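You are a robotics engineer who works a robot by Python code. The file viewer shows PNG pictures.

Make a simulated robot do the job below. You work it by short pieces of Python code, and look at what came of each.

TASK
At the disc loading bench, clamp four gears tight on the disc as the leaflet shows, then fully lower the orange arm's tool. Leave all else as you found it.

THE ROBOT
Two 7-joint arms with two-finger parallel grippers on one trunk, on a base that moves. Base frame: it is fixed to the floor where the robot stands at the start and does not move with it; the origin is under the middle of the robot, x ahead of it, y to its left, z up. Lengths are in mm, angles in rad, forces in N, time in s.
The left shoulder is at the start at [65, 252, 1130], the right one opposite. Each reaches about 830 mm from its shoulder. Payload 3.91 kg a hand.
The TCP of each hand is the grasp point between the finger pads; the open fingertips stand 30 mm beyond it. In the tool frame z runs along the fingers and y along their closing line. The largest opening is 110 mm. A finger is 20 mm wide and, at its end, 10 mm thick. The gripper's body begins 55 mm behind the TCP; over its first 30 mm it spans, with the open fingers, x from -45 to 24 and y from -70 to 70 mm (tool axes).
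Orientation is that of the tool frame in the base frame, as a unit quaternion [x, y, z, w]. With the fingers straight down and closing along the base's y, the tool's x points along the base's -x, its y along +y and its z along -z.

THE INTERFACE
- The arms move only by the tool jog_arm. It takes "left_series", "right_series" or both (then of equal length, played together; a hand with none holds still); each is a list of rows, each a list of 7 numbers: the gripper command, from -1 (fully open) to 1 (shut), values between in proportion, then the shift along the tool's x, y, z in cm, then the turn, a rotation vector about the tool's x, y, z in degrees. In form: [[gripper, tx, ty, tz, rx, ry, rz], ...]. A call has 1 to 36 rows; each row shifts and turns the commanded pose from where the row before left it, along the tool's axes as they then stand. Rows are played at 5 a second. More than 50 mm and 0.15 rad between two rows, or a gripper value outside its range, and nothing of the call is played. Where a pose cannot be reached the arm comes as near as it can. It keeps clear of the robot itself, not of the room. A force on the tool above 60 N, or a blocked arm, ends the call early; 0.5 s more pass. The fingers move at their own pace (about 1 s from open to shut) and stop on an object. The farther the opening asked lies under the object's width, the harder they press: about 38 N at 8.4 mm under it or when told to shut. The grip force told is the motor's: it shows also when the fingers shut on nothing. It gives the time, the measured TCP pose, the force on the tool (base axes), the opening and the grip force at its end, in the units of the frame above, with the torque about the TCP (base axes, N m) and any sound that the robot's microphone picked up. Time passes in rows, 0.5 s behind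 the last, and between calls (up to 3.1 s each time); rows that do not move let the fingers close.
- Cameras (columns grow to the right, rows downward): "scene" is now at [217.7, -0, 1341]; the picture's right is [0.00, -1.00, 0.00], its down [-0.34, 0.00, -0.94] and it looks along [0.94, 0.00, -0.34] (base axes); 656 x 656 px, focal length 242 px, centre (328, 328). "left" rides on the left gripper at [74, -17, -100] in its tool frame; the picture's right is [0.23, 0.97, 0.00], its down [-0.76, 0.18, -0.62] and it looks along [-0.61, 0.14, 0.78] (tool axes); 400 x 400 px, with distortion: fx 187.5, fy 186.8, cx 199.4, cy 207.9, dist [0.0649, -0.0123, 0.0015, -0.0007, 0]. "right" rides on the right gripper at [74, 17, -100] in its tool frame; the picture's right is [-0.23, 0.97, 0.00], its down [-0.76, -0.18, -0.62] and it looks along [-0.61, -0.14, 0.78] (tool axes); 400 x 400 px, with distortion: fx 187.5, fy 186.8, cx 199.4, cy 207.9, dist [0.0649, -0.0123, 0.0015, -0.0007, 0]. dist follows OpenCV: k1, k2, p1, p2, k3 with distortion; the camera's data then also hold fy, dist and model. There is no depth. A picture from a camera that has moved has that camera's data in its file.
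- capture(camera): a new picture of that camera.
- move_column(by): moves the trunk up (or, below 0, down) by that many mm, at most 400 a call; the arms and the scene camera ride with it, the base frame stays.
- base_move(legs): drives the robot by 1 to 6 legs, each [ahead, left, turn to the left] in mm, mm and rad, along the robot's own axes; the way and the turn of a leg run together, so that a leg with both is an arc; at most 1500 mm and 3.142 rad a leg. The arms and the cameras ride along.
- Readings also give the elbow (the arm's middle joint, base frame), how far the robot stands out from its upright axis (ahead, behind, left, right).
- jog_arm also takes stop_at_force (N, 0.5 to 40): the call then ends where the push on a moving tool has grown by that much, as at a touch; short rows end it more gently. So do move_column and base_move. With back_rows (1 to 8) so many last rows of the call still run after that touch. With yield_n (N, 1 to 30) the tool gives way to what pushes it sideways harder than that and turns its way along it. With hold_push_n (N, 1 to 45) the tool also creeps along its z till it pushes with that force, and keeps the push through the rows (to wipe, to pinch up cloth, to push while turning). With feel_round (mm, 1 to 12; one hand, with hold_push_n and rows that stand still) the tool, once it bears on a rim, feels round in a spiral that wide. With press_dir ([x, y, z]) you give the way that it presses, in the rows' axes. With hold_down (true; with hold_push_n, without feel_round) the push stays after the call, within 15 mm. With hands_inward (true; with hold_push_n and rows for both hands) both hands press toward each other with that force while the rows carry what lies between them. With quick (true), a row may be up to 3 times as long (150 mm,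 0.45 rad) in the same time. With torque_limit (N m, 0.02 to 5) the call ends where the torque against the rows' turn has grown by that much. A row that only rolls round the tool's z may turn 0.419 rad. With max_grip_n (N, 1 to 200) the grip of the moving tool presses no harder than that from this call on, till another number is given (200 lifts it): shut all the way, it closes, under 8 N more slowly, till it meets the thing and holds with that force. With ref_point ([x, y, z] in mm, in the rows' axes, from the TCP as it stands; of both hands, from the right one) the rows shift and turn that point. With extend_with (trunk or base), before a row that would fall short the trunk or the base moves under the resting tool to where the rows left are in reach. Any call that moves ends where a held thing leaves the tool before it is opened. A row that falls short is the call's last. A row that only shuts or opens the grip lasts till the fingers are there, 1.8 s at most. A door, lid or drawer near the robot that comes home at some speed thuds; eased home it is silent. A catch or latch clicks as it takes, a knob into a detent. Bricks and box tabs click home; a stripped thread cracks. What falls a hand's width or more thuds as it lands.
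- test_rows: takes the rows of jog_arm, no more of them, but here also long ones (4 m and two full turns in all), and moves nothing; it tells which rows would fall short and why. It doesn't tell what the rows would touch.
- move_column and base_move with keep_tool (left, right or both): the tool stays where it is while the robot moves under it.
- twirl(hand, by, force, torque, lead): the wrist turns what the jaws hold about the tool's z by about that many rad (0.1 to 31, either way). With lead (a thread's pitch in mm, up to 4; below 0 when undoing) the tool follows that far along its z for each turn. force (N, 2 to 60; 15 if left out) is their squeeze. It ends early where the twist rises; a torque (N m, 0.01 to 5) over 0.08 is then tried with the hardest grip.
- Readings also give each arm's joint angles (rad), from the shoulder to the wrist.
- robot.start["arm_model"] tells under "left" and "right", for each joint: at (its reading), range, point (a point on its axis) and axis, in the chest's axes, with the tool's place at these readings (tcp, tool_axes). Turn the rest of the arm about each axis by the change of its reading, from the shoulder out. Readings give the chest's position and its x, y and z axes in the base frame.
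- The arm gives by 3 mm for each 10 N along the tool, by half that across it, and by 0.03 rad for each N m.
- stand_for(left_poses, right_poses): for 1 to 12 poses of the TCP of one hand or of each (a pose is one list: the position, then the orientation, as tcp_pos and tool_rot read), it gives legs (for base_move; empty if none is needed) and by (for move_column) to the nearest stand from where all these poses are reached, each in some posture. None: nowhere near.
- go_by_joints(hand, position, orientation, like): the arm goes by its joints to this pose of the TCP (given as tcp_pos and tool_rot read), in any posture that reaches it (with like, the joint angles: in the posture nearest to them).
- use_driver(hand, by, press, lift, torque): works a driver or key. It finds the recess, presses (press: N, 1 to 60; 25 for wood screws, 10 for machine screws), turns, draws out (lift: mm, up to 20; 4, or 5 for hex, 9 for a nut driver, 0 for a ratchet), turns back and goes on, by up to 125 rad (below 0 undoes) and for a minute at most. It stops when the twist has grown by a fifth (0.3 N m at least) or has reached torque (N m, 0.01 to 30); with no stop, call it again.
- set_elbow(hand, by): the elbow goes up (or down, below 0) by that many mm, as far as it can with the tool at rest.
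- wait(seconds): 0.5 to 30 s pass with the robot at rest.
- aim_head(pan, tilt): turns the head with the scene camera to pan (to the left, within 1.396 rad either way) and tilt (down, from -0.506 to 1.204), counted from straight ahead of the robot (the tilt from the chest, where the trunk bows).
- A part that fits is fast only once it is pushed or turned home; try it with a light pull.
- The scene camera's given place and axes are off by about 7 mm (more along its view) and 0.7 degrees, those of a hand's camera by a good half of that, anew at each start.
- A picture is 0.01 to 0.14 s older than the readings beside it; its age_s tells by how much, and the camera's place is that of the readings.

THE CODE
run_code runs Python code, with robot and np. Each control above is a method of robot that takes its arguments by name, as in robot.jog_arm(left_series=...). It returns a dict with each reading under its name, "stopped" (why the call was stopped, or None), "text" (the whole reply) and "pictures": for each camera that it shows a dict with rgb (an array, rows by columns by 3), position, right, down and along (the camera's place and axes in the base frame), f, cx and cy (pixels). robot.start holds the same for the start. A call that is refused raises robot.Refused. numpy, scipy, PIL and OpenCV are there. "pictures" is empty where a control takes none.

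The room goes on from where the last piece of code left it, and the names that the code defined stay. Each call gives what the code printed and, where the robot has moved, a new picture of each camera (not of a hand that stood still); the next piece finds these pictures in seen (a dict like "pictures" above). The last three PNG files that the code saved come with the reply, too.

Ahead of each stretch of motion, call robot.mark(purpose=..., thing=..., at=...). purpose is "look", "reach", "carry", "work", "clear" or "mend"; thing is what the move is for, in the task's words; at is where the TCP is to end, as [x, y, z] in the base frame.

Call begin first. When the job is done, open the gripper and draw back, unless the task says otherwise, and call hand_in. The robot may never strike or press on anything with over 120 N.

Request:
begin()

```text
The code runs in /workdir/runs/start0.
t: 0.0
left_tcp_pos: [361.1, 56.5, 1352.0]
left_tool_rot: [0.0, 1.0, -0.001, 0.0]
left_wrist_force: [-1.1, -0.3, -0.1]
left_moment: [-0.03, 0.01, 0.01]
left_width: 110.2
left_gripper_force: 0.2
left_joint angles: [2.96, 0.262, -1.511, 1.316, 2.417, -2.011, 1.283]
left_elbow: [264.8, 313.1, 1391.6]
right_tcp_pos: [334.3, -274.2, 1281.4]
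right_tool_rot: [0.0, 1.0, 0.001, 0.0]
right_wrist_force: [0.2, 0.0, 0.8]
right_moment: [0.01, -0.01, 0.01]
right_width: 109.9
right_gripper_force: 0.2
right_joint angles: [0.342, 2.346, 0.853, 1.845, -0.623, 1.813, -2.335]
right_elbow: [115.3, -471.7, 1375.6]
trunk travel left (down, up): [-394.0, 121.0]
robot x, y, heading: [0.6, 0.9, 0.002]
stands out: [407.0, 293.0, 377.0, 554.0]
chest position: [47.9, -0.1, 1139.5]
chest axes: [[0.8878, 0.0, -0.4602], [0.0, 1.0, 0.0], [0.4602, 0.0, 0.8878]]
head pan, tilt: [0.0, 0.351]
at 0 s; pictures: scene, right, left
```

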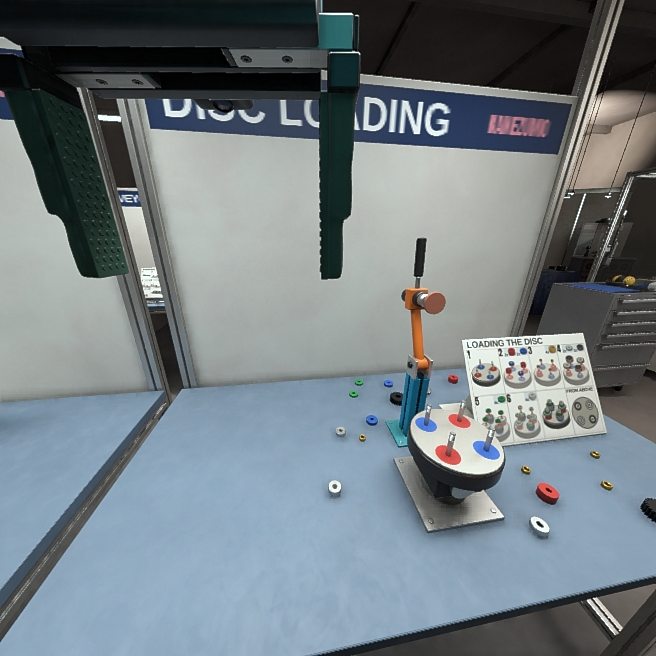

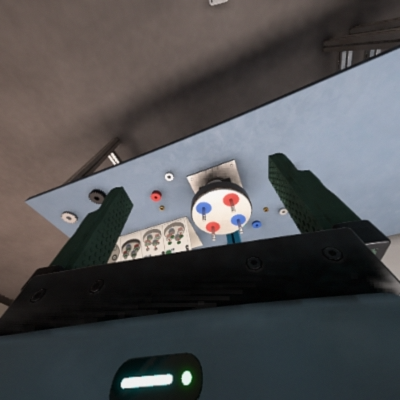

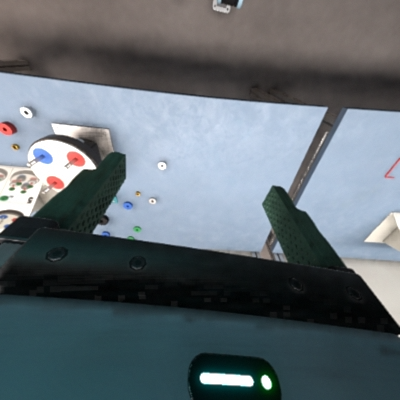

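```python
from PIL import Image
import json
s=robot.start
print(s.keys())
print(s['text'][:3000])
for k,v in s['pictures'].items():
    print(k,{a:b for a,b in v.items() if a!='rgb'})
print(s['arm_model'])
im=Image.fromarray(s['pictures']['scene']['rgb'])
im.crop((320,220,656,556)).resize((1344,1344),Image.LANCZOS).save('a.png')
im.crop((450,325,620,455)).resize((1360,1040),Image.LANCZOS).save('b.png')
```

```text
dict_keys(['stopped', 'text', 't', 'left_tcp_pos', 'left_tool_rot', 'left_wrist_force', 'left_moment', 'left_width', 'left_gripper_force', 'left_joint angles', 'left_elbow', 'right_tcp_pos', 'right_tool_rot', 'right_wrist_force', 'right_moment', 'right_width', 'right_gripper_force', 'right_joint angles', 'right_elbow', 'trunk travel left (down, up)', 'robot x, y, heading', 'stands out', 'chest position', 'chest axes', 'head pan, tilt', 'pictures', 'arm_model'])
t: 0.0
left_tcp_pos: [361.1, 56.5, 1352.0]
left_tool_rot: [0.0, 1.0, -0.001, 0.0]
left_wrist_force: [-1.1, -0.3, -0.1]
left_moment: [-0.03, 0.01, 0.01]
left_width: 110.2
left_gripper_force: 0.2
left_joint angles: [2.96, 0.262, -1.511, 1.316, 2.417, -2.011, 1.283]
left_elbow: [264.8, 313.1, 1391.6]
right_tcp_pos: [334.3, -274.2, 1281.4]
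right_tool_rot: [0.0, 1.0, 0.001, 0.0]
right_wrist_force: [0.2, 0.0, 0.8]
right_moment: [0.01, -0.01, 0.01]
right_width: 109.9
right_gripper_force: 0.2
right_joint angles: [0.342, 2.346, 0.853, 1.845, -0.623, 1.813, -2.335]
right_elbow: [115.3, -471.7, 1375.6]
trunk travel left (down, up): [-394.0, 121.0]
robot x, y, heading: [0.6, 0.9, 0.002]
stands out: [407.0, 293.0, 377.0, 554.0]
chest position: [47.9, -0.1, 1139.5]
chest axes: [[0.8878, 0.0, -0.4602], [0.0, 1.0, 0.0], [0.4602, 0.0, 0.8878]]
head pan, tilt: [0.0, 0.351]
scene {'position': array([ 217.7,   -0. , 1341. ]), 'right': array([ 0., -1.,  0.]), 'down': array([-0.3429,  0.    , -0.9394]), 'along': array([ 0.9394,  0.    , -0.3429]), 'f': 241.7, 'cx': 328.0, 'cy': 328.0, 'age_s': 0.068}
right {'position': array([ 258.2, -258.6, 1381.4]), 'right': array([ 2.279e-01,  9.736e-01, -3.000e-04]), 'down': array([ 0.7614, -0.178 ,  0.6234]), 'along': array([ 0.6069, -0.1423, -0.7819]), 'f': 187.5, 'cx': 199.4, 'cy': 207.9, 'fy': 186.8, 'dist': array([ 0.0649, -0.0123,  0.0015, -0.0007,  0.    ]), 'model': 'radial', 'age_s': 0.077}
left {'position': array([ 287.9,   40.1, 1453.2]), 'right': array([-2.241e-01,  9.746e-01,  6.000e-04]), 'down': array([0.762 , 0.1748, 0.6235]), 'along': array([ 0.6075,  0.1401, -0.7818]), 'f': 187.5, 'cx': 199.4, 'cy': 207.9, 'fy': 186.8, 'dist': array([ 0.0649, -0.0123,  0.0015, -0.0007,  0.    ]), 'model': 'radial', 'age_s': 0.088}
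{'left': {'at': [2.96025, 0.26128, -1.51076, 1.31528, 2.41693, -2.0101, 1.28229], 'range': [[-1.15192, 2.96706], [-0.40143, 2.56563], [-2.56563, 2.56563], [0.03491, 2.51327], [-2.86234, 2.86234], [-2.00713, 2.00713], [-3.00197, 3.00197]], 'point': [[20.0, 182.0, 0.0], [20.0, 252.0, 0.0], [37.4, 277.8, 94.9], [77.6, 309.1, 324.2], [85.9, 238.6, 398.5], [92.5, 57.3, 502.1], [117.9, 57.3, 453.3]], 'axis': [[0.0, -1.0, 0.0], [-0.9836, 0.0, 0.1803], [-0.1742, -0.2584, -0.9502], [0.9846, -0.058, -0.1647], [-0.0319, 0.8677, -0.4961], [-0.851, -0.2839, -0.4418], [-0.4608, 0.0004, 0.8875]], 'slides': [False, False, False, False, False, False, False], 'tcp': [180.1, 57.3, 333.5], 'tool_axes': [[-0.8875, 0.0006, -0.4608], [0.0007, 1.0, 0.0], [0.4608, -0.0004, -0.8875]]}, 'right': {'at': [0.34296, 2.34625, 0.85294, 1.84481, -0.62378, 1.81287, -2.33508], 'range': [[-1.15192, 2.96706], [-0.40143, 2.56563], [-2.56563, 2.56563], [0.03491, 2.51327], [-2.86234, 2.86234], [-2.00713, 2.00713], [-3.00197, 3.00197]], 'point': [[20.0, -182.0, 0.0], [20.0, -252.0, 0.0], [-3.5, -323.3, 65.8], [-45.2, -473.8, 241.2], [-0.6, -421.3, 317.5], [100.9, -274.9, 426.6], [126.2, -274.9, 377.8]], 'axis': [[0.0, -1.0, 0.0], [-0.9418, 0.0, -0.3362], [-0.2354, -0.7141, 0.6593], [-0.8673, 0.4605, 0.1892], [0.486, 0.7008, 0.5221], [-0.6409, 0.692, -0.3323], [0.4603, 0.0001, -0.8878]], 'slides': [False, False, False, False, False, False, False], 'tcp': [188.4, -274.9, 257.9], 'tool_axes': [[-0.8878, 0.0, -0.4603], [0.0, 1.0, 0.0001], [0.4603, 0.0001, -0.8878]]}}
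at 0 s; pictures: a.png, b.png
```

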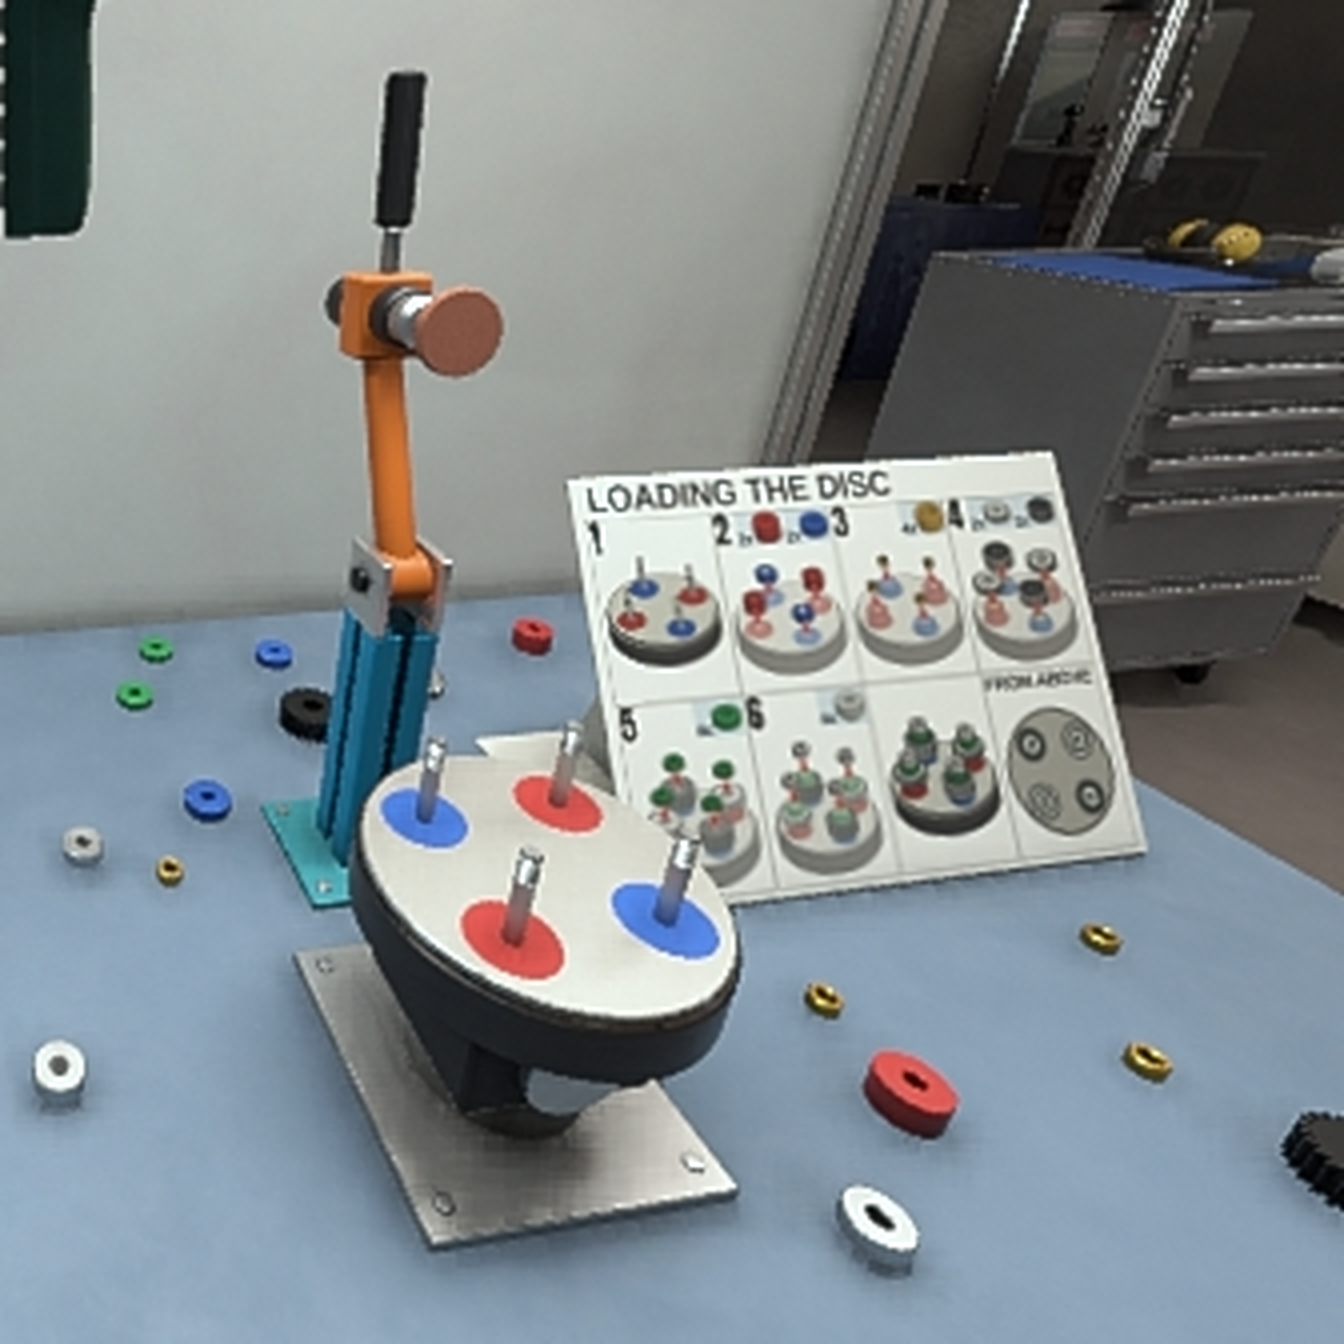

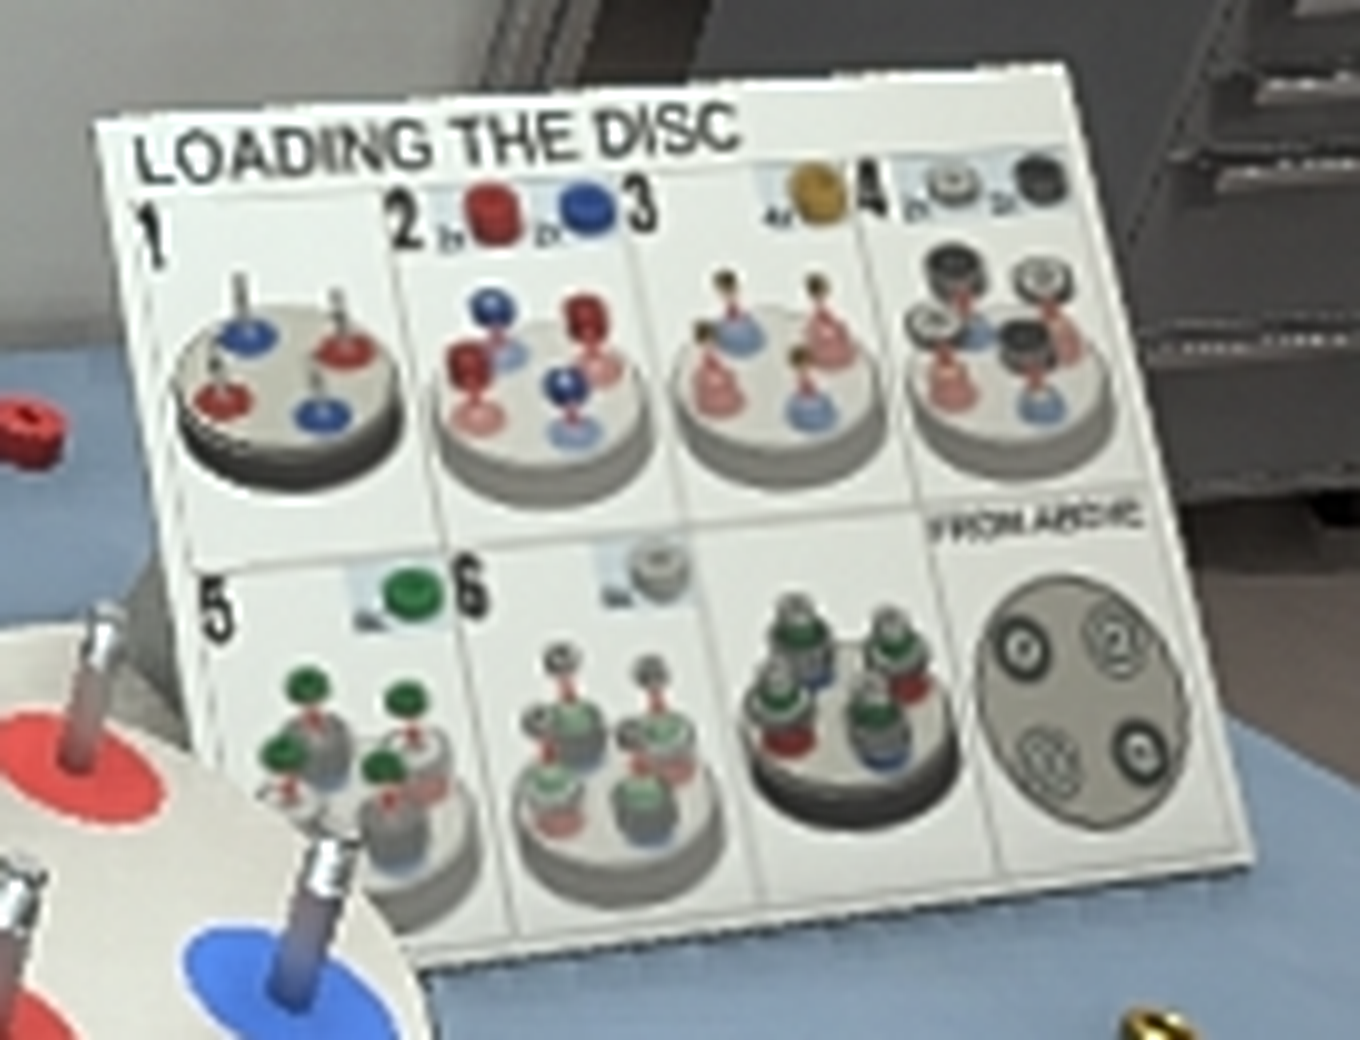

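```python
import cv2
from scipy.spatial.transform import Rotation as Rot
from scipy.optimize import least_squares
np.set_printoptions(precision=2,suppress=True,linewidth=160)
P0=dict(s['pictures'])
def ray(p,u,v):
    if 'dist' in p:
        K=np.array([[p['f'],0,p['cx']],[0,p['fy'],p['cy']],[0,0,1]])
        x,y=cv2.undistortPointsIter(np.array([[[u,v]]],float),K,np.array(p['dist'],float),None,None,(3,50,1e-9))[0,0]
    else:
        x,y=(u-p['cx'])/p['f'],(v-p['cy'])/p['f']
    d=p['along']+x*p['right']+y*p['down']
    return np.array(p['position'],float),d/np.linalg.norm(d)
def proj(p,X):
    X=np.atleast_2d(np.array(X,float))-p['position']
    x=X@p['right'];y=X@p['down'];z=X@p['along']
    x=x/z;y=y/z
    if 'dist' in p:
        k1,k2,p1,p2,k3=p['dist'];r2=x*x+y*y
        g=1+k1*r2+k2*r2*r2+k3*r2**3
        x,y=x*g+2*p1*x*y+p2*(r2+2*x*x),y*g+p1*(r2+2*y*y)+2*p2*x*y
    return np.stack([p['cx']+p['f']*x,p['cy']+p.get('fy',p['f'])*y],-1)
def onz(p,u,v,z):
    o,d=ray(p,u,v);return o+d*(z-o[2])/d[2]
def tri(obs):
    A=np.zeros((3,3));b=np.zeros(3)
    for p,u,v in obs:
        o,d=ray(p,u,v);M=np.eye(3)-np.outer(d,d);A+=M;b+=M@o
    X=np.linalg.solve(A,b)
    return X,[np.round(proj(p,X)[0]-[u,v],1) for p,u,v in obs]
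def crop(p,box,sc,name,grid=0):
    from PIL import ImageDraw
    rgb=p['rgb'] if isinstance(p,dict) else p
    im=Image.fromarray(rgb).crop(box).resize((int((box[2]-box[0])*sc),int((box[3]-box[1])*sc)),Image.BICUBIC)
    if grid:
        d=ImageDraw.Draw(im)
        for u in range((box[0]//grid+1)*grid,box[2],grid):
            x=(u+.5-box[0])*sc;d.line([x,0,x,8],fill='yellow');d.text((x+2,8),str(u),fill='yellow')
        for v in range((box[1]//grid+1)*grid,box[3],grid):
            y=(v+.5-box[1])*sc;d.line([0,y,8,y],fill='yellow');d.text((10,y-5),str(v),fill='yellow')
    if name: im.save(name)
    return im
robot.mark(purpose='look',thing='disc loading bench and its parts',at=s['right_tcp_pos'])
r=robot.aim_head(pan=-0.55,tilt=0.65)
print(r['text'])
```

```text
t: 1.0
left_tcp_pos: [361.1, 56.6, 1352.0]
left_tool_rot: [0.0, 1.0, -0.001, 0.0]
left_wrist_force: [-0.4, 0.0, -1.2]
left_moment: [0.02, -0.01, -0.03]
left_width: 110.2
left_gripper_force: 0.1
left_joint angles: [2.96, 0.262, -1.511, 1.316, 2.417, -2.011, 1.283]
left_elbow: [264.8, 313.1, 1391.6]
right_tcp_pos: [334.3, -274.2, 1281.4]
right_tool_rot: [0.0, 1.0, 0.001, 0.0]
right_wrist_force: [1.1, 0.1, 0.9]
right_moment: [-0.01, 0.02, 0.01]
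right_width: 109.9
right_gripper_force: 0.1
right_joint angles: [0.342, 2.346, 0.853, 1.845, -0.623, 1.813, -2.335]
right_elbow: [115.3, -471.7, 1375.6]
trunk travel left (down, up): [-394.0, 121.0]
robot x, y, heading: [0.6, 0.9, 0.002]
stands out: [407.0, 293.0, 377.0, 554.0]
chest position: [47.9, -0.1, 1139.5]
chest axes: [[0.8878, 0.0, -0.4602], [0.0, 1.0, 0.0], [0.4602, 0.0, 0.8878]]
head pan, tilt: [-0.03, 0.365]
cut short: leg 1
at 1 s; pictures: scene
```

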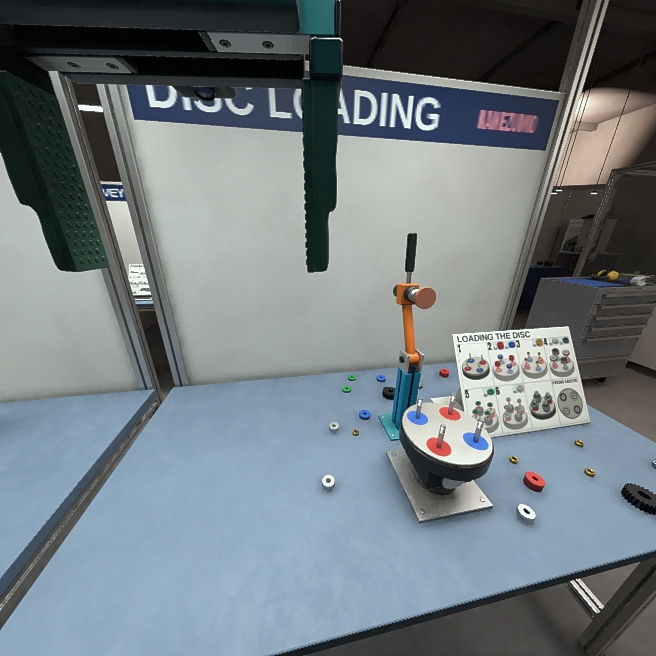

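```python
P1=dict(seen)
print({a:b for a,b in P1['scene'].items() if a!='rgb'})
crop(P0['right'],(20,140,300,280),5,'a.png',20)
crop(P0['left'],(0,90,200,260),6,'b.png',20)
crop(P0['scene'],(320,360,656,560),4,'c.png',20)
```

```text
{'position': array([ 217.5,   -2.9, 1339.6]), 'right': array([-0.03, -1.  ,  0.  ]), 'down': array([-0.36,  0.01, -0.93]), 'along': array([ 0.93, -0.03, -0.36]), 'f': 241.7, 'cx': 328.0, 'cy': 328.0, 'age_s': 0.09}
at 1 s; pictures: a.png, b.png, c.png
```

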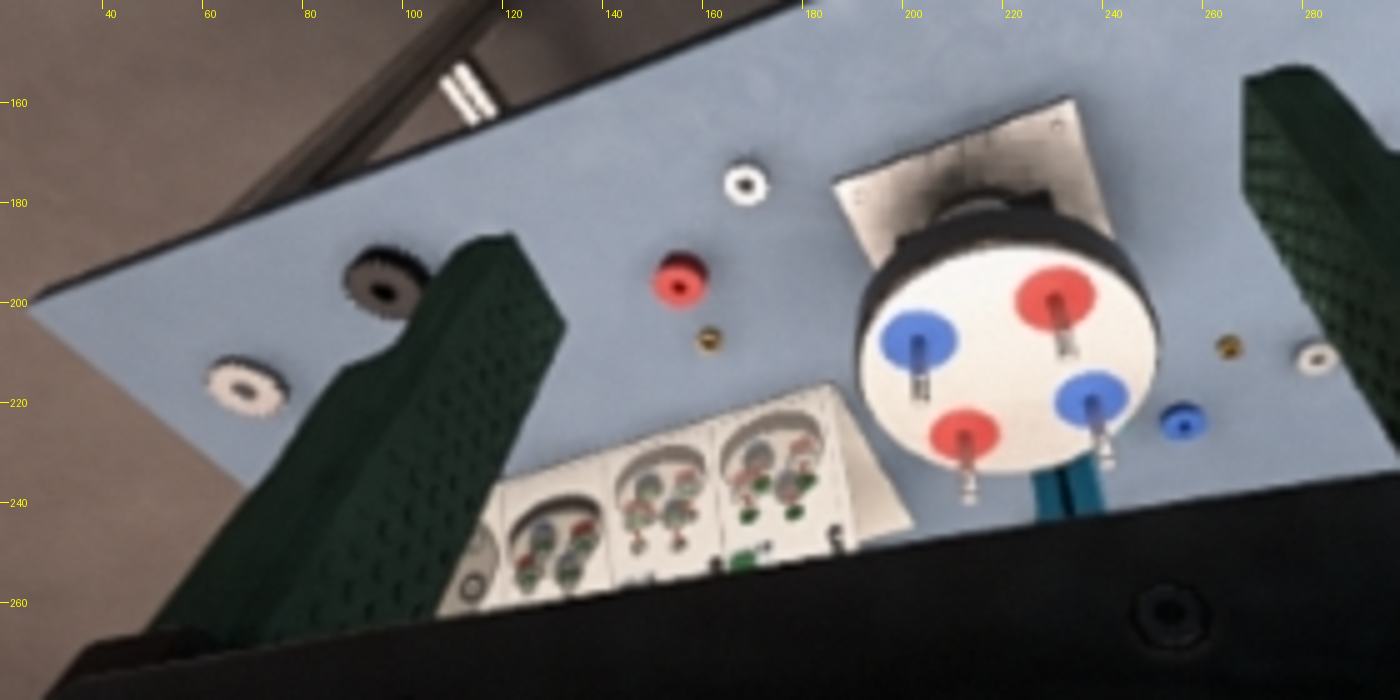

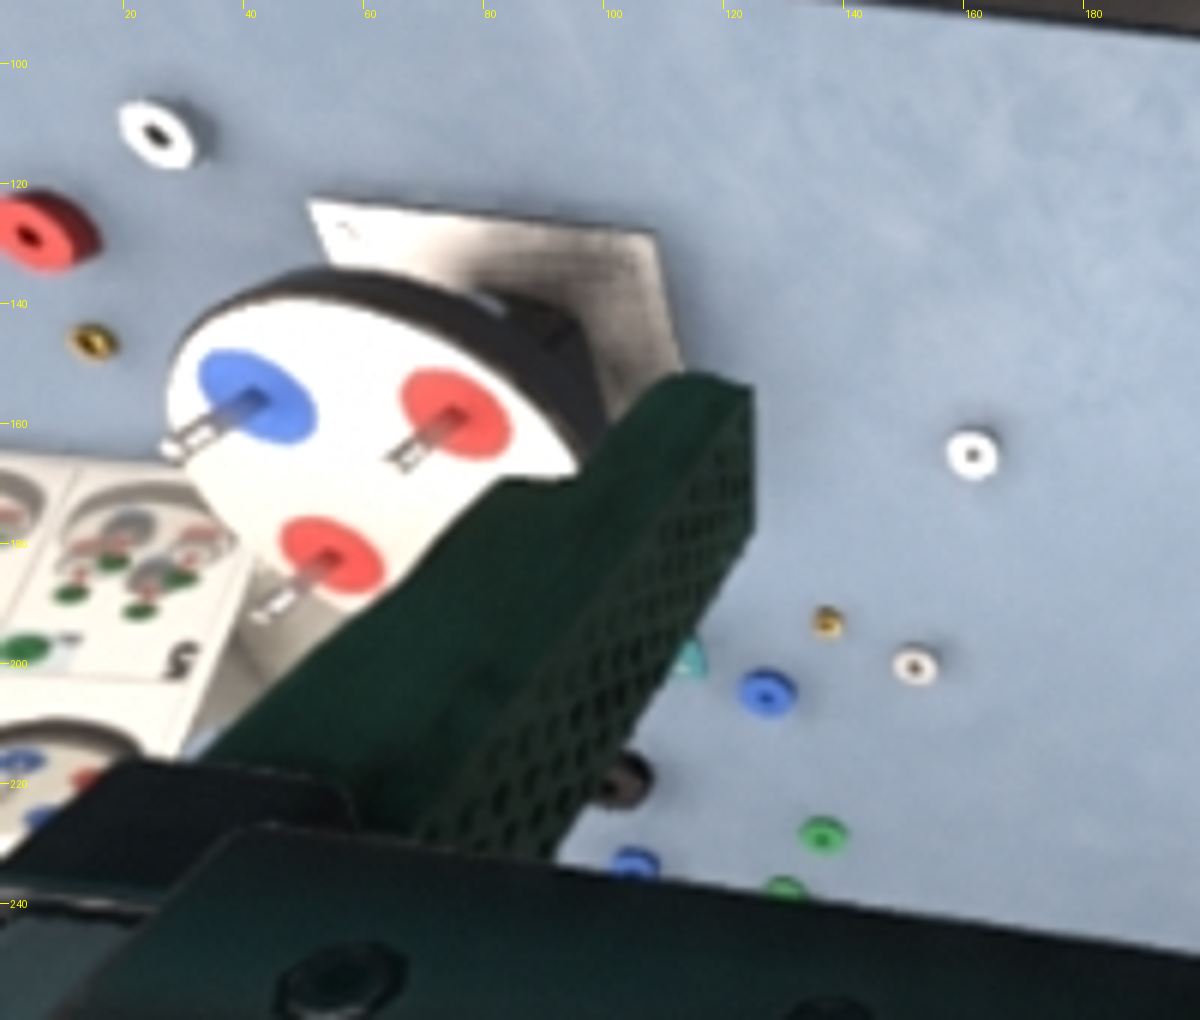

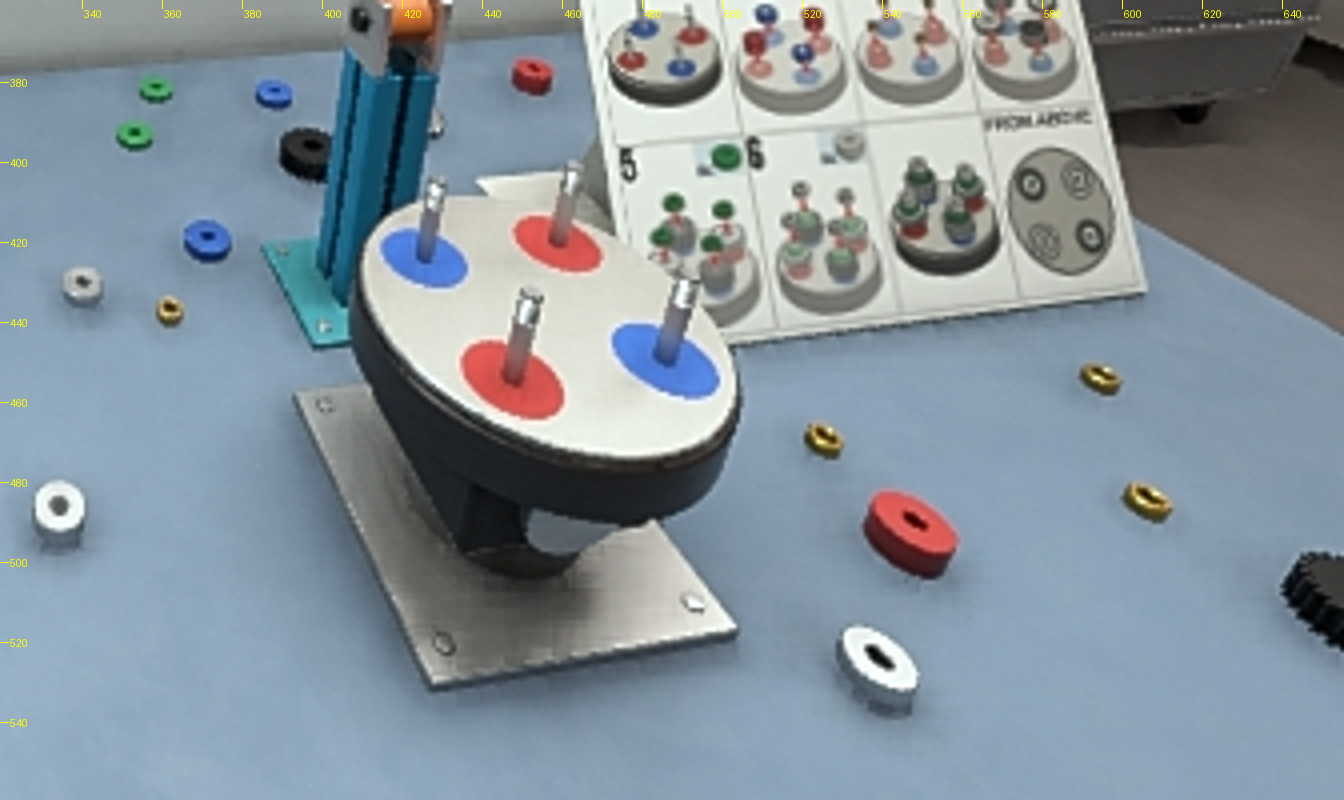

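```python
S,Rr,L=P0['scene'],P0['right'],P0['left']
def sc(x,y): return (S,320+x/4-.5,360+y/4-.5)
def rr(x,y): return (Rr,20+x/5-.5,140+y/5-.5)
def ll(x,y): return (L,x/6-.5,90+y/6-.5)
pts={'nutR':[sc(879,657),rr(745,185),ll(157,135)],
'red':[sc(914,520),rr(679,287),ll(29,236)],
'brass':[sc(824,436),rr(709,340),ll(93,343)],
'plateFR':[sc(737,627),rr(833,183),ll(307,201)],
'plateFL':[sc(431,684),rr(1072,98),ll(654,234)],
'brassL':[sc(170,307),rr(1229,348),ll(827,622)],
'nutL2':[sc(84,282),rr(1317,359),ll(915,667)],
'blue':[sc(208,236),rr(1184,426),ll(767,697)],
'nutL':[sc(59,505),ll(972,455)],
'dRedF':[sc(513,380),rr(1055,299),ll(456,414)],
'dBlueF':[sc(666,360),rr(919,341),ll(257,397)],
'dRedB':[sc(558,243),rr(964,435),ll(332,555)],
'dBlueB':[sc(425,258),rr(1091,399)],
'tRedF':[sc(531,293),rr(1068,351),ll(397,463)],
'tBlueF':[sc(686,277),rr(921,394),ll(170,450)],
'tRedB':[sc(573,165),rr(969,497),ll(262,614)],
'tBlueB':[sc(436,183),rr(1106,459)],
'leafL':[rr(833,383),sc(650,352)],
}
X0={}
for k,o in pts.items():
    X,e=tri(o);X0[k]=X;print(k,X,e)
```

```text
nutR [ 548.77 -439.39  794.52] [array([ 1.8, -1.8]), array([-0.3, -0.5]), array([2.4, 0.3])]
red [ 617.04 -514.32  800.36] [array([ 1.8, -1.5]), array([-0.3, -0.5]), array([2.5, 0.4])]
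brass [ 681.66 -516.26  786.63] [array([ 1.9, -0.8]), array([-0.1, -0.2]), array([2.1, 0.3])]
plateFR [ 566.25 -380.13  788.38] [array([ 2. , -1.4]), array([-0.2,  0. ]), array([ 2.2, -0.1])]
plateFL [ 541.   -207.03  785.92] [array([ 2. , -1.6]), array([-0.1, -0.4]), array([1.7, 0.1])]
brassL [ 783.12 -108.32  791.06] [array([2.4, 0.1]), array([0.3, 0.1]), array([1.4, 0.3])]
nutL2 [800.83 -44.49 800.27] [array([ 2.2, -0.5]), array([ 0.2, -0.1]), array([1.4, 0.1])]
blue [ 858.32 -148.43  793.99] [array([ 1.9, -0.4]), array([ 0.1, -0.2]), array([1.4, 0.2])]
nutL [621.04 -20.53 806.5 ] [array([ 2.6, -1.3]), array([ 1.7, -0.4])]
dRedF [ 589.27 -244.48  938.24] [array([ 1.5, -2. ]), array([-0.3, -0.6]), array([ 2. , -0.1])]
dBlueF [ 601.13 -328.17  939.02] [array([ 1.3, -2. ]), array([-0.4, -0.6]), array([ 2.1, -0.1])]
dRedB [ 684.72 -316.03  939.62] [array([ 1.5, -1.3]), array([-0.2, -0.4]), array([ 1.9, -0. ])]
dBlueB [ 679.33 -231.61  931.41] [array([-0.2, -0.7]), array([-0.2, -0.4])]
tRedF [ 587.96 -243.48  991.52] [array([ 1.6, -0.7]), array([-0.1,  0.2]), array([ 1.7, -0.2])]
tBlueF [ 600.46 -327.42  992.19] [array([ 2.2, -1.7]), array([-0.3,  0.4]), array([ 3.3, -0.8])]
tRedB [ 685.04 -315.59  993.89] [array([ 1.9, -0.9]), array([-0.1, -0.3]), array([2.2, 0.1])]
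tBlueB [ 680.6  -231.22  983.9 ] [array([-0.2, -0.6]), array([-0.2, -0.4])]
leafL [ 736.39 -427.48  800.05] [array([-0.2, -0.5]), array([-0.4, -0.8])]
at 1 s; pictures: none, as the robot has not moved
```

```python
zt=785
for n,(u,v) in dict(e1=(310,655),e2=(655,577),bl=(182,389),br=(520,368),lf=(10,640),rt=(650,441),rt2=(606,415)).items(): print(n,onz(S,u,v,zt))
print('corner',onz(Rr,25.5,201,zt),onz(Rr,69,237,zt),onz(Rr,178,140,zt))
for n,(x,y,h) in dict(g1=(156,87,6),g2=(135,132,6),blue2=(274,91,10),blk=(310,146,18),red2=(532,69,18),nut=(430,120,15),br3=(1100,375,8),br4=(1147,497,8),tealFL=(314,347,5),tealBL=(262,243,5),leafR=(1146,291,0),leafback=(476,179,0),plBL=(293,394,5)).items():
    print(n,onz(*sc(x,y),zt+h))
print('blkR',onz(*rr(384,291),zt+18),'whiteR',onz(*rr(244,391),zt+10))
crop(P1['scene'],(496,400,656,560),6,'a.png',20)
crop(P0['scene'],(340,220,480,460),5,'b.png',20)
```

```text
e1 [381.51  25.66 785.  ]
e2 [ 466.35 -573.92  785.  ]
bl [1035.29  579.07  785.  ]
br [1202.43 -886.24  785.  ]
lf [395.26 470.27 785.  ]
rt [ 771.57 -947.1   785.  ]
rt2 [ 883.86 -939.01  785.  ]
corner [ 537.65 -999.79  785.  ] [ 750.46 -975.18  785.  ] [ 439.72 -370.09  785.  ]
g1 [1081.77 -126.22  791.  ]
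g2 [1003.33  -96.8   791.  ]
blue2 [1068.07 -244.77  795.  ]
blk [ 964.57 -252.95  803.  ]
red2 [1097.14 -520.55  803.  ]
nut [1009.92 -380.79  800.  ]
br3 [ 720.79 -728.25  793.  ]
br4 [ 632.89 -665.3   793.  ]
tealFL [ 747.51 -198.85  790.  ]
tealBL [ 852.82 -185.25  790.  ]
leafR [ 805.97 -854.86  785.  ]
leafback [ 940.67 -397.64  785.  ]
plBL [ 708.16 -174.03  790.  ]
blkR [ 572.27 -725.37  803.  ] whiteR [ 641.44 -893.81  795.  ]
at 1 s; pictures: a.png, b.png
```

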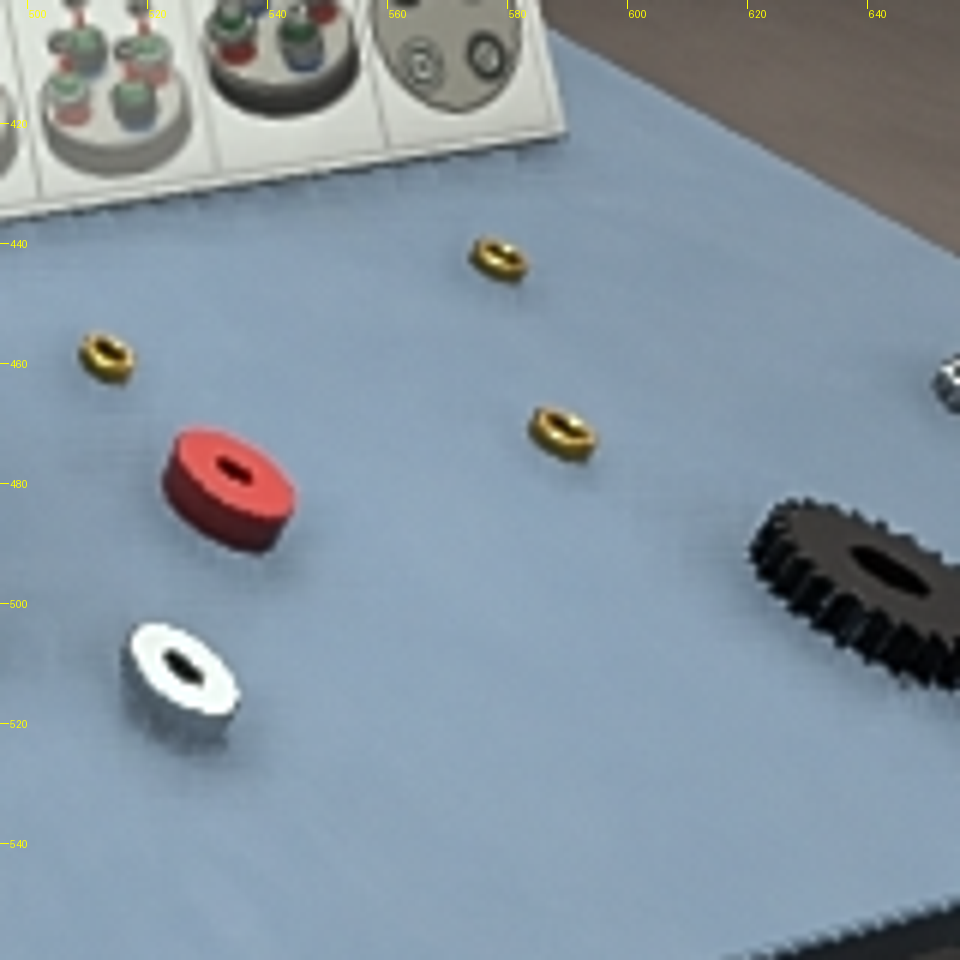

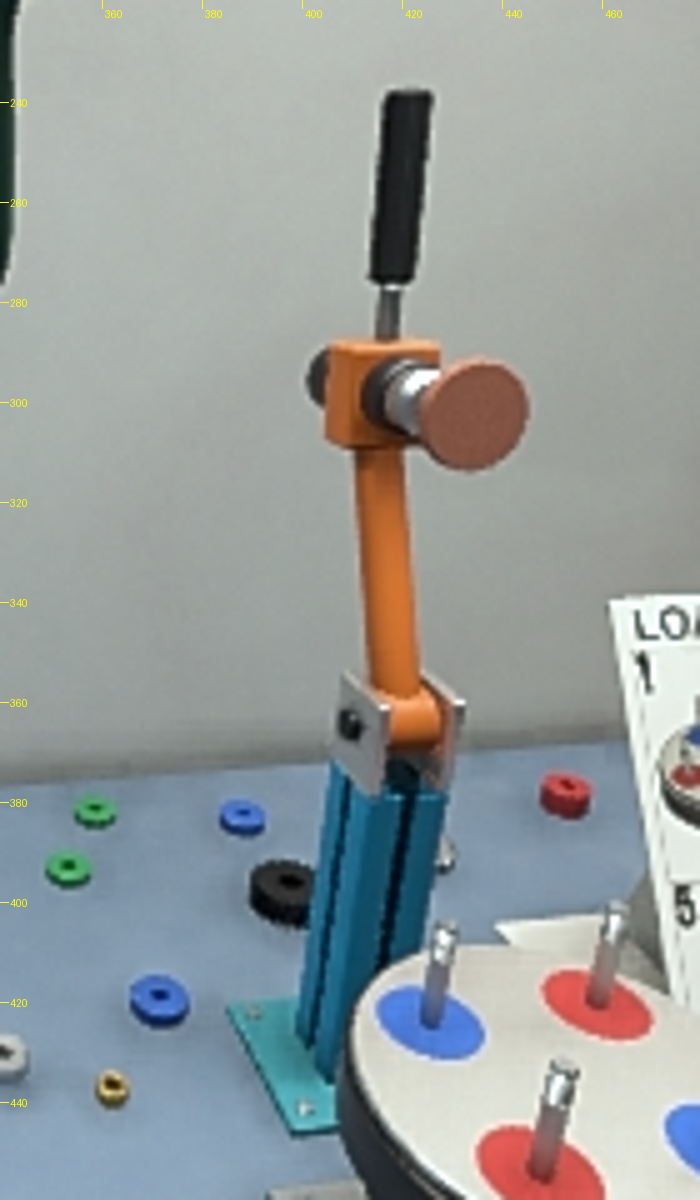

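```python
def Rdown(yaw,tilt=0):
    # fingers down; yaw about base z; tilt>0: fingers lean forward (away from the robot)
    return Rot.from_euler('z',yaw)*Rot.from_euler('y',-tilt)*Rot.from_quat([0,1,0,0])
def pose(p,R): return [float(x) for x in p]+[float(x) for x in R.as_quat()]
H=0.15
def sf(l=None,r=None):
    kw={}
    if l: kw['left_poses']=l
    if r: kw['right_poses']=r
    try:
        o=robot.stand_for(**kw);return o.get('text',o)
    except Exception as e: return str(e)
R0=Rdown(H)
print('disc R',sf(r=[pose((638,-280,1050),R0),pose((638,-280,970),R0)]))
print('disc both',sf(l=[pose((638,-280,1050),R0),pose((638,-280,970),R0)],r=[pose((638,-280,1050),R0),pose((638,-280,970),R0)]))
print('far L',sf(l=[pose((1082,-126,817),R0)]))
print('far L2',sf(l=[pose((1068,-245,817),R0)]))
print('far R',sf(r=[pose((1097,-520,817),R0)]))
print('far L+disc',sf(l=[pose((1082,-126,817),R0),pose((638,-280,1050),R0)]))
print('far R+disc',sf(r=[pose((1097,-520,817),R0),pose((638,-280,1050),R0)]))
print('far L tilt',sf(l=[pose((1082,-126,817),Rdown(H,.5))]))
```

```text
disc R legs: [[75.0, 0.0, 0.0]]
by: 0.0
disc both legs: [[225.0, -225.0, 0.0]]
by: 0.0
far L legs: [[225.0, -225.0, 0.0], [0.0, 0.0, -1.047]]
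by: -100.0
far L2 legs: [[375.0, -525.0, 0.0], [0.0, 0.0, -0.262]]
by: 0.0
far R legs: [[300.0, -450.0, 0.0], [0.0, 0.0, 1.047]]
by: 0.0
far L+disc legs: [[225.0, -225.0, 0.0], [0.0, 0.0, -1.047]]
by: -100.0
far R+disc legs: [[300.0, -450.0, 0.0], [0.0, 0.0, 1.047]]
by: 0.0
far L tilt legs: [[300.0, -300.0, 0.0], [0.0, 0.0, -0.524]]
by: 0.0
at 1 s; pictures: scene
```

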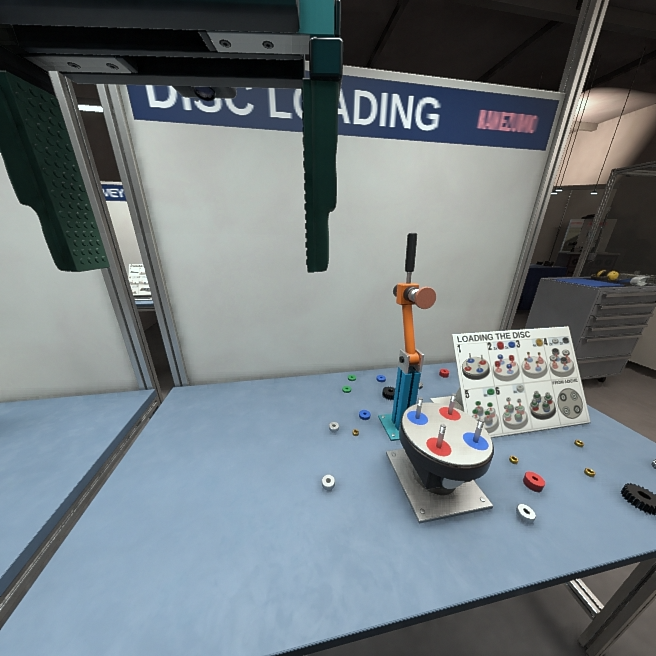

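```python
a=crop(P0['right'],(0,0,400,200),3,'a.png',20)
b=crop(P0['left'],(0,0,400,200),3,'b.png',20)
print(tri([(P0['right'],219,2),(P0['left'],228,5)]))
for z in (0,100,200,300,500): print(z,onz(P0['right'],219,4,z),onz(P0['left'],226,12,z))
```

```text
(array([ -409.83,   325.71, -3711.45]), [array([ 4. , -7.7]), array([-5.5,  4.3])])
0 [ 102.68 -123.38    0.  ] [ 96.6  141.04   0.  ]
100 [ 113.94 -133.17  100.  ] [109.76 134.09 100.  ]
200 [ 125.2  -142.96  200.  ] [122.93 127.14 200.  ]
300 [ 136.46 -152.75  300.  ] [136.09 120.2  300.  ]
500 [ 158.97 -172.32  500.  ] [162.42 106.31 500.  ]
at 1 s; pictures: a.png, b.png
```

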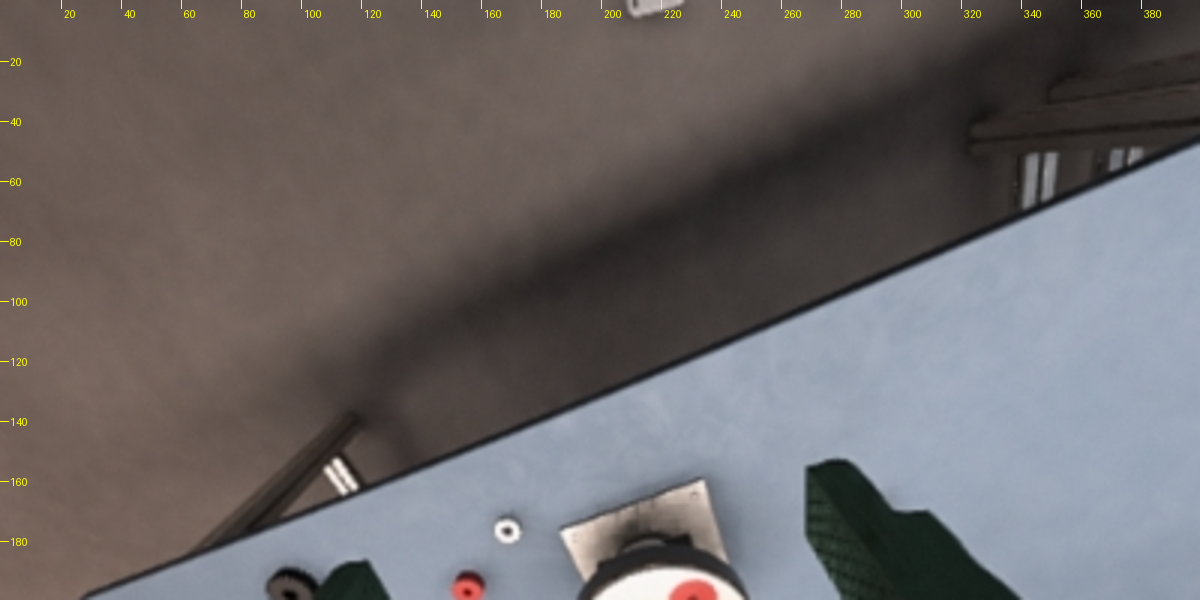

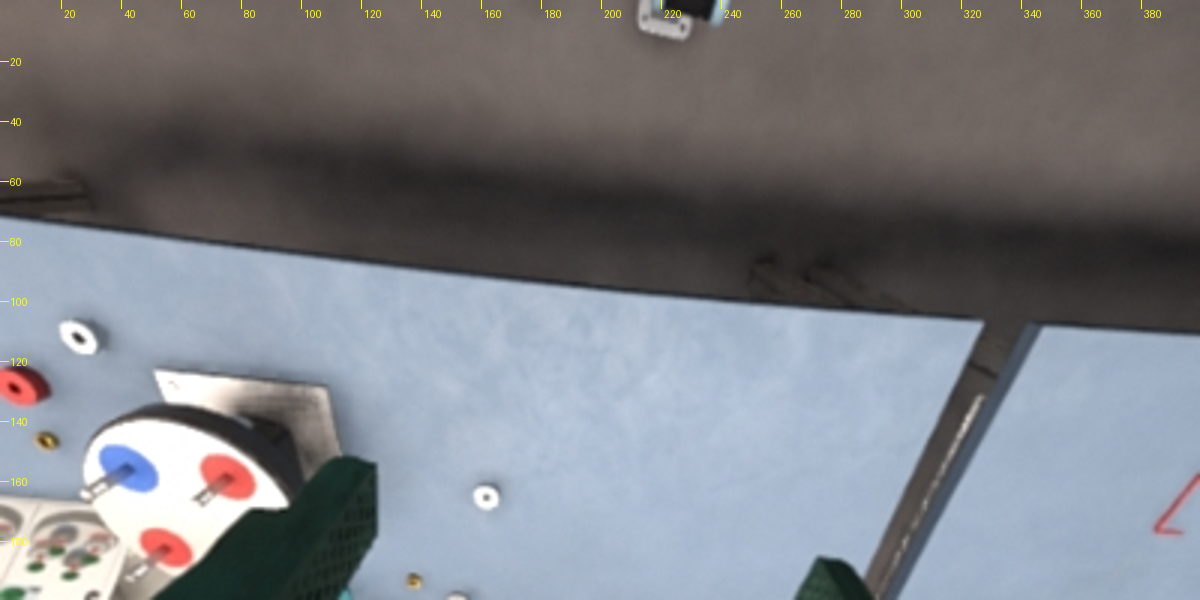

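```python
C0=np.array([638.5,-280.,0]);U=np.array([np.cos(H),np.sin(H),0]);V=np.array([-np.sin(H),np.cos(H),0]);Z=np.array([0,0,1.])
def B(u,v,z): return C0+u*U+v*V+z*Z
def toB(X): d=np.array(X)-C0;return np.array([d@U,d@V,X[2]])
def onv(p,u,v,vv=0):
    o,d=ray(p,u,v);t=(vv-(o-C0)@V)/(d@V);return o+t*d
for n,(x,y,vv) in dict(hinge=(350,722,30),handle_top=(409,92,0),handle_bot=(392,280,0),head=(385,392,0),grind=(474,414,0)).items():
    print(n,toB(onv(S,340+x/5-.5,220+y/5-.5,vv)))
print('teal',toB(onz(*sc(314,347),790)),toB(onz(*sc(262,243),790)))
print('plate',toB(X0['plateFL']),toB(X0['plateFR']))
print('edge',toB(onz(S,310,655,785)),toB(onz(S,655,577,785)),toB(onz(Rr,25.5,201,785)),toB(onz(S,520,368,785)),toB(onz(S,182,389,785)))
print('leaf',toB(X0['leafL']),toB(onz(*sc(1146,291),785)),toB(onz(*sc(476,179),785)))
AM=s['arm_model']
def fk(h,q,full=False):
    m=AM[h];Rm=np.eye(3);t=np.zeros(3);pts=[];axs=[]
    for i in range(7):
        a=np.array(m['axis'][i]);a=a/np.linalg.norm(a);p=np.array(m['point'][i])
        pts.append(Rm@p+t);axs.append(Rm@a)
        Ri=Rot.from_rotvec(a*(q[i]-m['at'][i])).as_matrix()
        t=Rm@(p-Ri@p)+t;Rm=Rm@Ri
    P=Rm@np.array(m['tcp'])+t;Rt=Rm@np.array(m['tool_axes']).T
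    return (P,Rt,np.array(pts),np.array(axs)) if full else (P,Rt)
def chest(r): return np.array(r['chest position']),np.array(r['chest axes']).T
cp,cR=chest(s)
for h in('left','right'):
    P,Rt=fk(h,s[h+'_joint angles']);print(cp+cR@P,Rot.from_matrix(cR@Rt).as_quat())
```

```text
hinge [ 175.98   30.   1020.46]
handle_top [ 252.03    0.   1345.57]
handle_bot [ 245.28    0.   1250.16]
head [ 237.63    0.   1190.15]
grind [ 151.84    0.   1198.82]
teal [119.92  63.95 790.  ] [226.07  61.66 790.  ]
plate [-85.5   86.72 785.92] [-86.4  -88.21 788.38]
edge [-208.42  340.63  785.  ] [-214.14 -264.89  785.  ] [-207.28 -696.64  785.  ] [ 467.   -683.71  785.  ] [520.71 790.13 785.  ]
leaf [  74.75 -160.45  800.05] [  79.68 -593.43  785.  ] [ 281.19 -161.47  785.  ]
[ 361.29   57.62 1352.55] [-0.  1.  0.  0.]
[ 333.84 -274.94 1281.47] [-0.  1.  0. -0.]
at 1 s; pictures: none, as the robot has not moved
```

```python
def lims(h): return np.array(AM[h]['range'])
def ik(h,P,R,q0,ch,w=0.5,mid=0.0):
    cp,cR=ch;Pc=cR.T@(np.array(P)-cp);Rc=cR.T@R.as_matrix();l=lims(h);q0=np.clip(q0,l[:,0]+.01,l[:,1]-.01)
    m=l.mean(1);hw=(l[:,1]-l[:,0])/2
    def f(q):
        p,Rt=fk(h,q)
        return np.r_[p-Pc,200*Rot.from_matrix(Rt@Rc.T).as_rotvec(),w*(q-q0),mid*((q-m)/hw)**3]
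    o=least_squares(f,q0,bounds=(l[:,0],l[:,1]),max_nfev=60)
    e=f(o.x);return o.x,np.linalg.norm(e[:6])
def margin(h,q): l=lims(h);return np.min(np.minimum(q-l[:,0],l[:,1]-q))
def armpts(h,q,ch):
    P,Rt,pts,ax=fk(h,q,True);cp,cR=ch
    return np.vstack([pts,P])@cR.T+cp
rng=np.random.default_rng(0)
ch0=chest(s)
for h,P in(('left',(420,250,1100)),('right',(420,-280,1100)),('left',(400,0,1000)),('right',(400,0,1000)),('left',(550,300,820))):
    print(h,P);sol=[]
    for i in range(14):
        l=lims(h);q,e=ik(h,P,Rdown(0),rng.uniform(l[:,0],l[:,1]),ch0,0.01,1.0)
        if e<1 and not any(np.abs(q-x).max()<.2 for x in sol):
            sol.append(q);print('  ',q,round(margin(h,q),2),armpts(h,q,ch0)[3])
```

```text
left (420, 250, 1100)
   [-0.23  2.26  1.02  2.03 -1.04  1.5  -2.16] 0.3 [ 228.15  491.68 1296.99]
   [ 2.45  0.95 -1.54  2.03 -1.2   1.78 -2.02] 0.22 [ 265.22  506.26 1214.92]
   [ 2.44  0.95 -1.53  2.03  1.94 -1.79  1.12] 0.22 [ 265.64  506.22 1214.  ]
   [-0.22  2.26  1.02  2.03  2.11 -1.5   0.98] 0.3 [ 227.86  491.42 1297.63]
right (420, -280, 1100)
   [ 2.44  1.03 -1.52  2.03  1.92 -1.82  1.05] 0.19 [ 247.71 -521.88 1205.79]
   [-0.17  2.2   0.94  2.03  2.09 -1.51  0.91] 0.36 [ 209.7  -505.96 1292.86]
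left (400, 0, 1000)
   [ 2.27  0.26 -1.62  1.89  1.78 -1.51  1.62] 0.5 [ 387.18  308.12 1201.99]
   [ 2.3   0.26 -1.65  1.89 -1.34  1.48 -1.52] 0.52 [ 385.42  307.65 1209.8 ]
right (400, 0, 1000)
   [ 2.27  0.26 -1.62  1.89  1.78 -1.51  1.62] 0.5 [ 387.11 -308.16 1202.05]
   [ 2.3   0.26 -1.65  1.89 -1.34  1.48 -1.52] 0.52 [ 385.35 -307.67 1209.86]
left (550, 300, 820)
   [ 1.62  0.81 -1.3   1.54  1.28 -1.52  0.69] 0.49 [ 296.19  473.97 1034.27]
   [ 2.36 -0.4   2.47  1.54 -1.98 -0.85 -0.85] 0.0 [ 371.53  139.1  1203.78]
   [ 1.25 -0.4   0.68  1.54  2.37  1.93  2.5 ] 0.0 [301.59 139.11 922.23]
   [-0.89  2.43  0.88  1.54 -1.38  1.03 -2.42] 0.14 [ 330.51  452.88 1164.04]
   [ 2.36 -0.4   2.47  1.54  1.16  0.85  2.29] 0.0 [ 371.53  139.1  1203.78]
   [-0.9   2.42  0.9   1.54  1.76 -1.03  0.72] 0.14 [ 329.99  453.86 1162.28]
   [ 1.79  0.83 -1.54  1.54  1.4  -1.4   0.72] 0.61 [ 304.01  477.46 1067.09]
   [ 1.72  0.83 -1.44  1.54 -1.79  1.45 -2.43] 0.56 [ 300.75  476.75 1053.78]
at 1 s; pictures: none, as the robot has not moved
```

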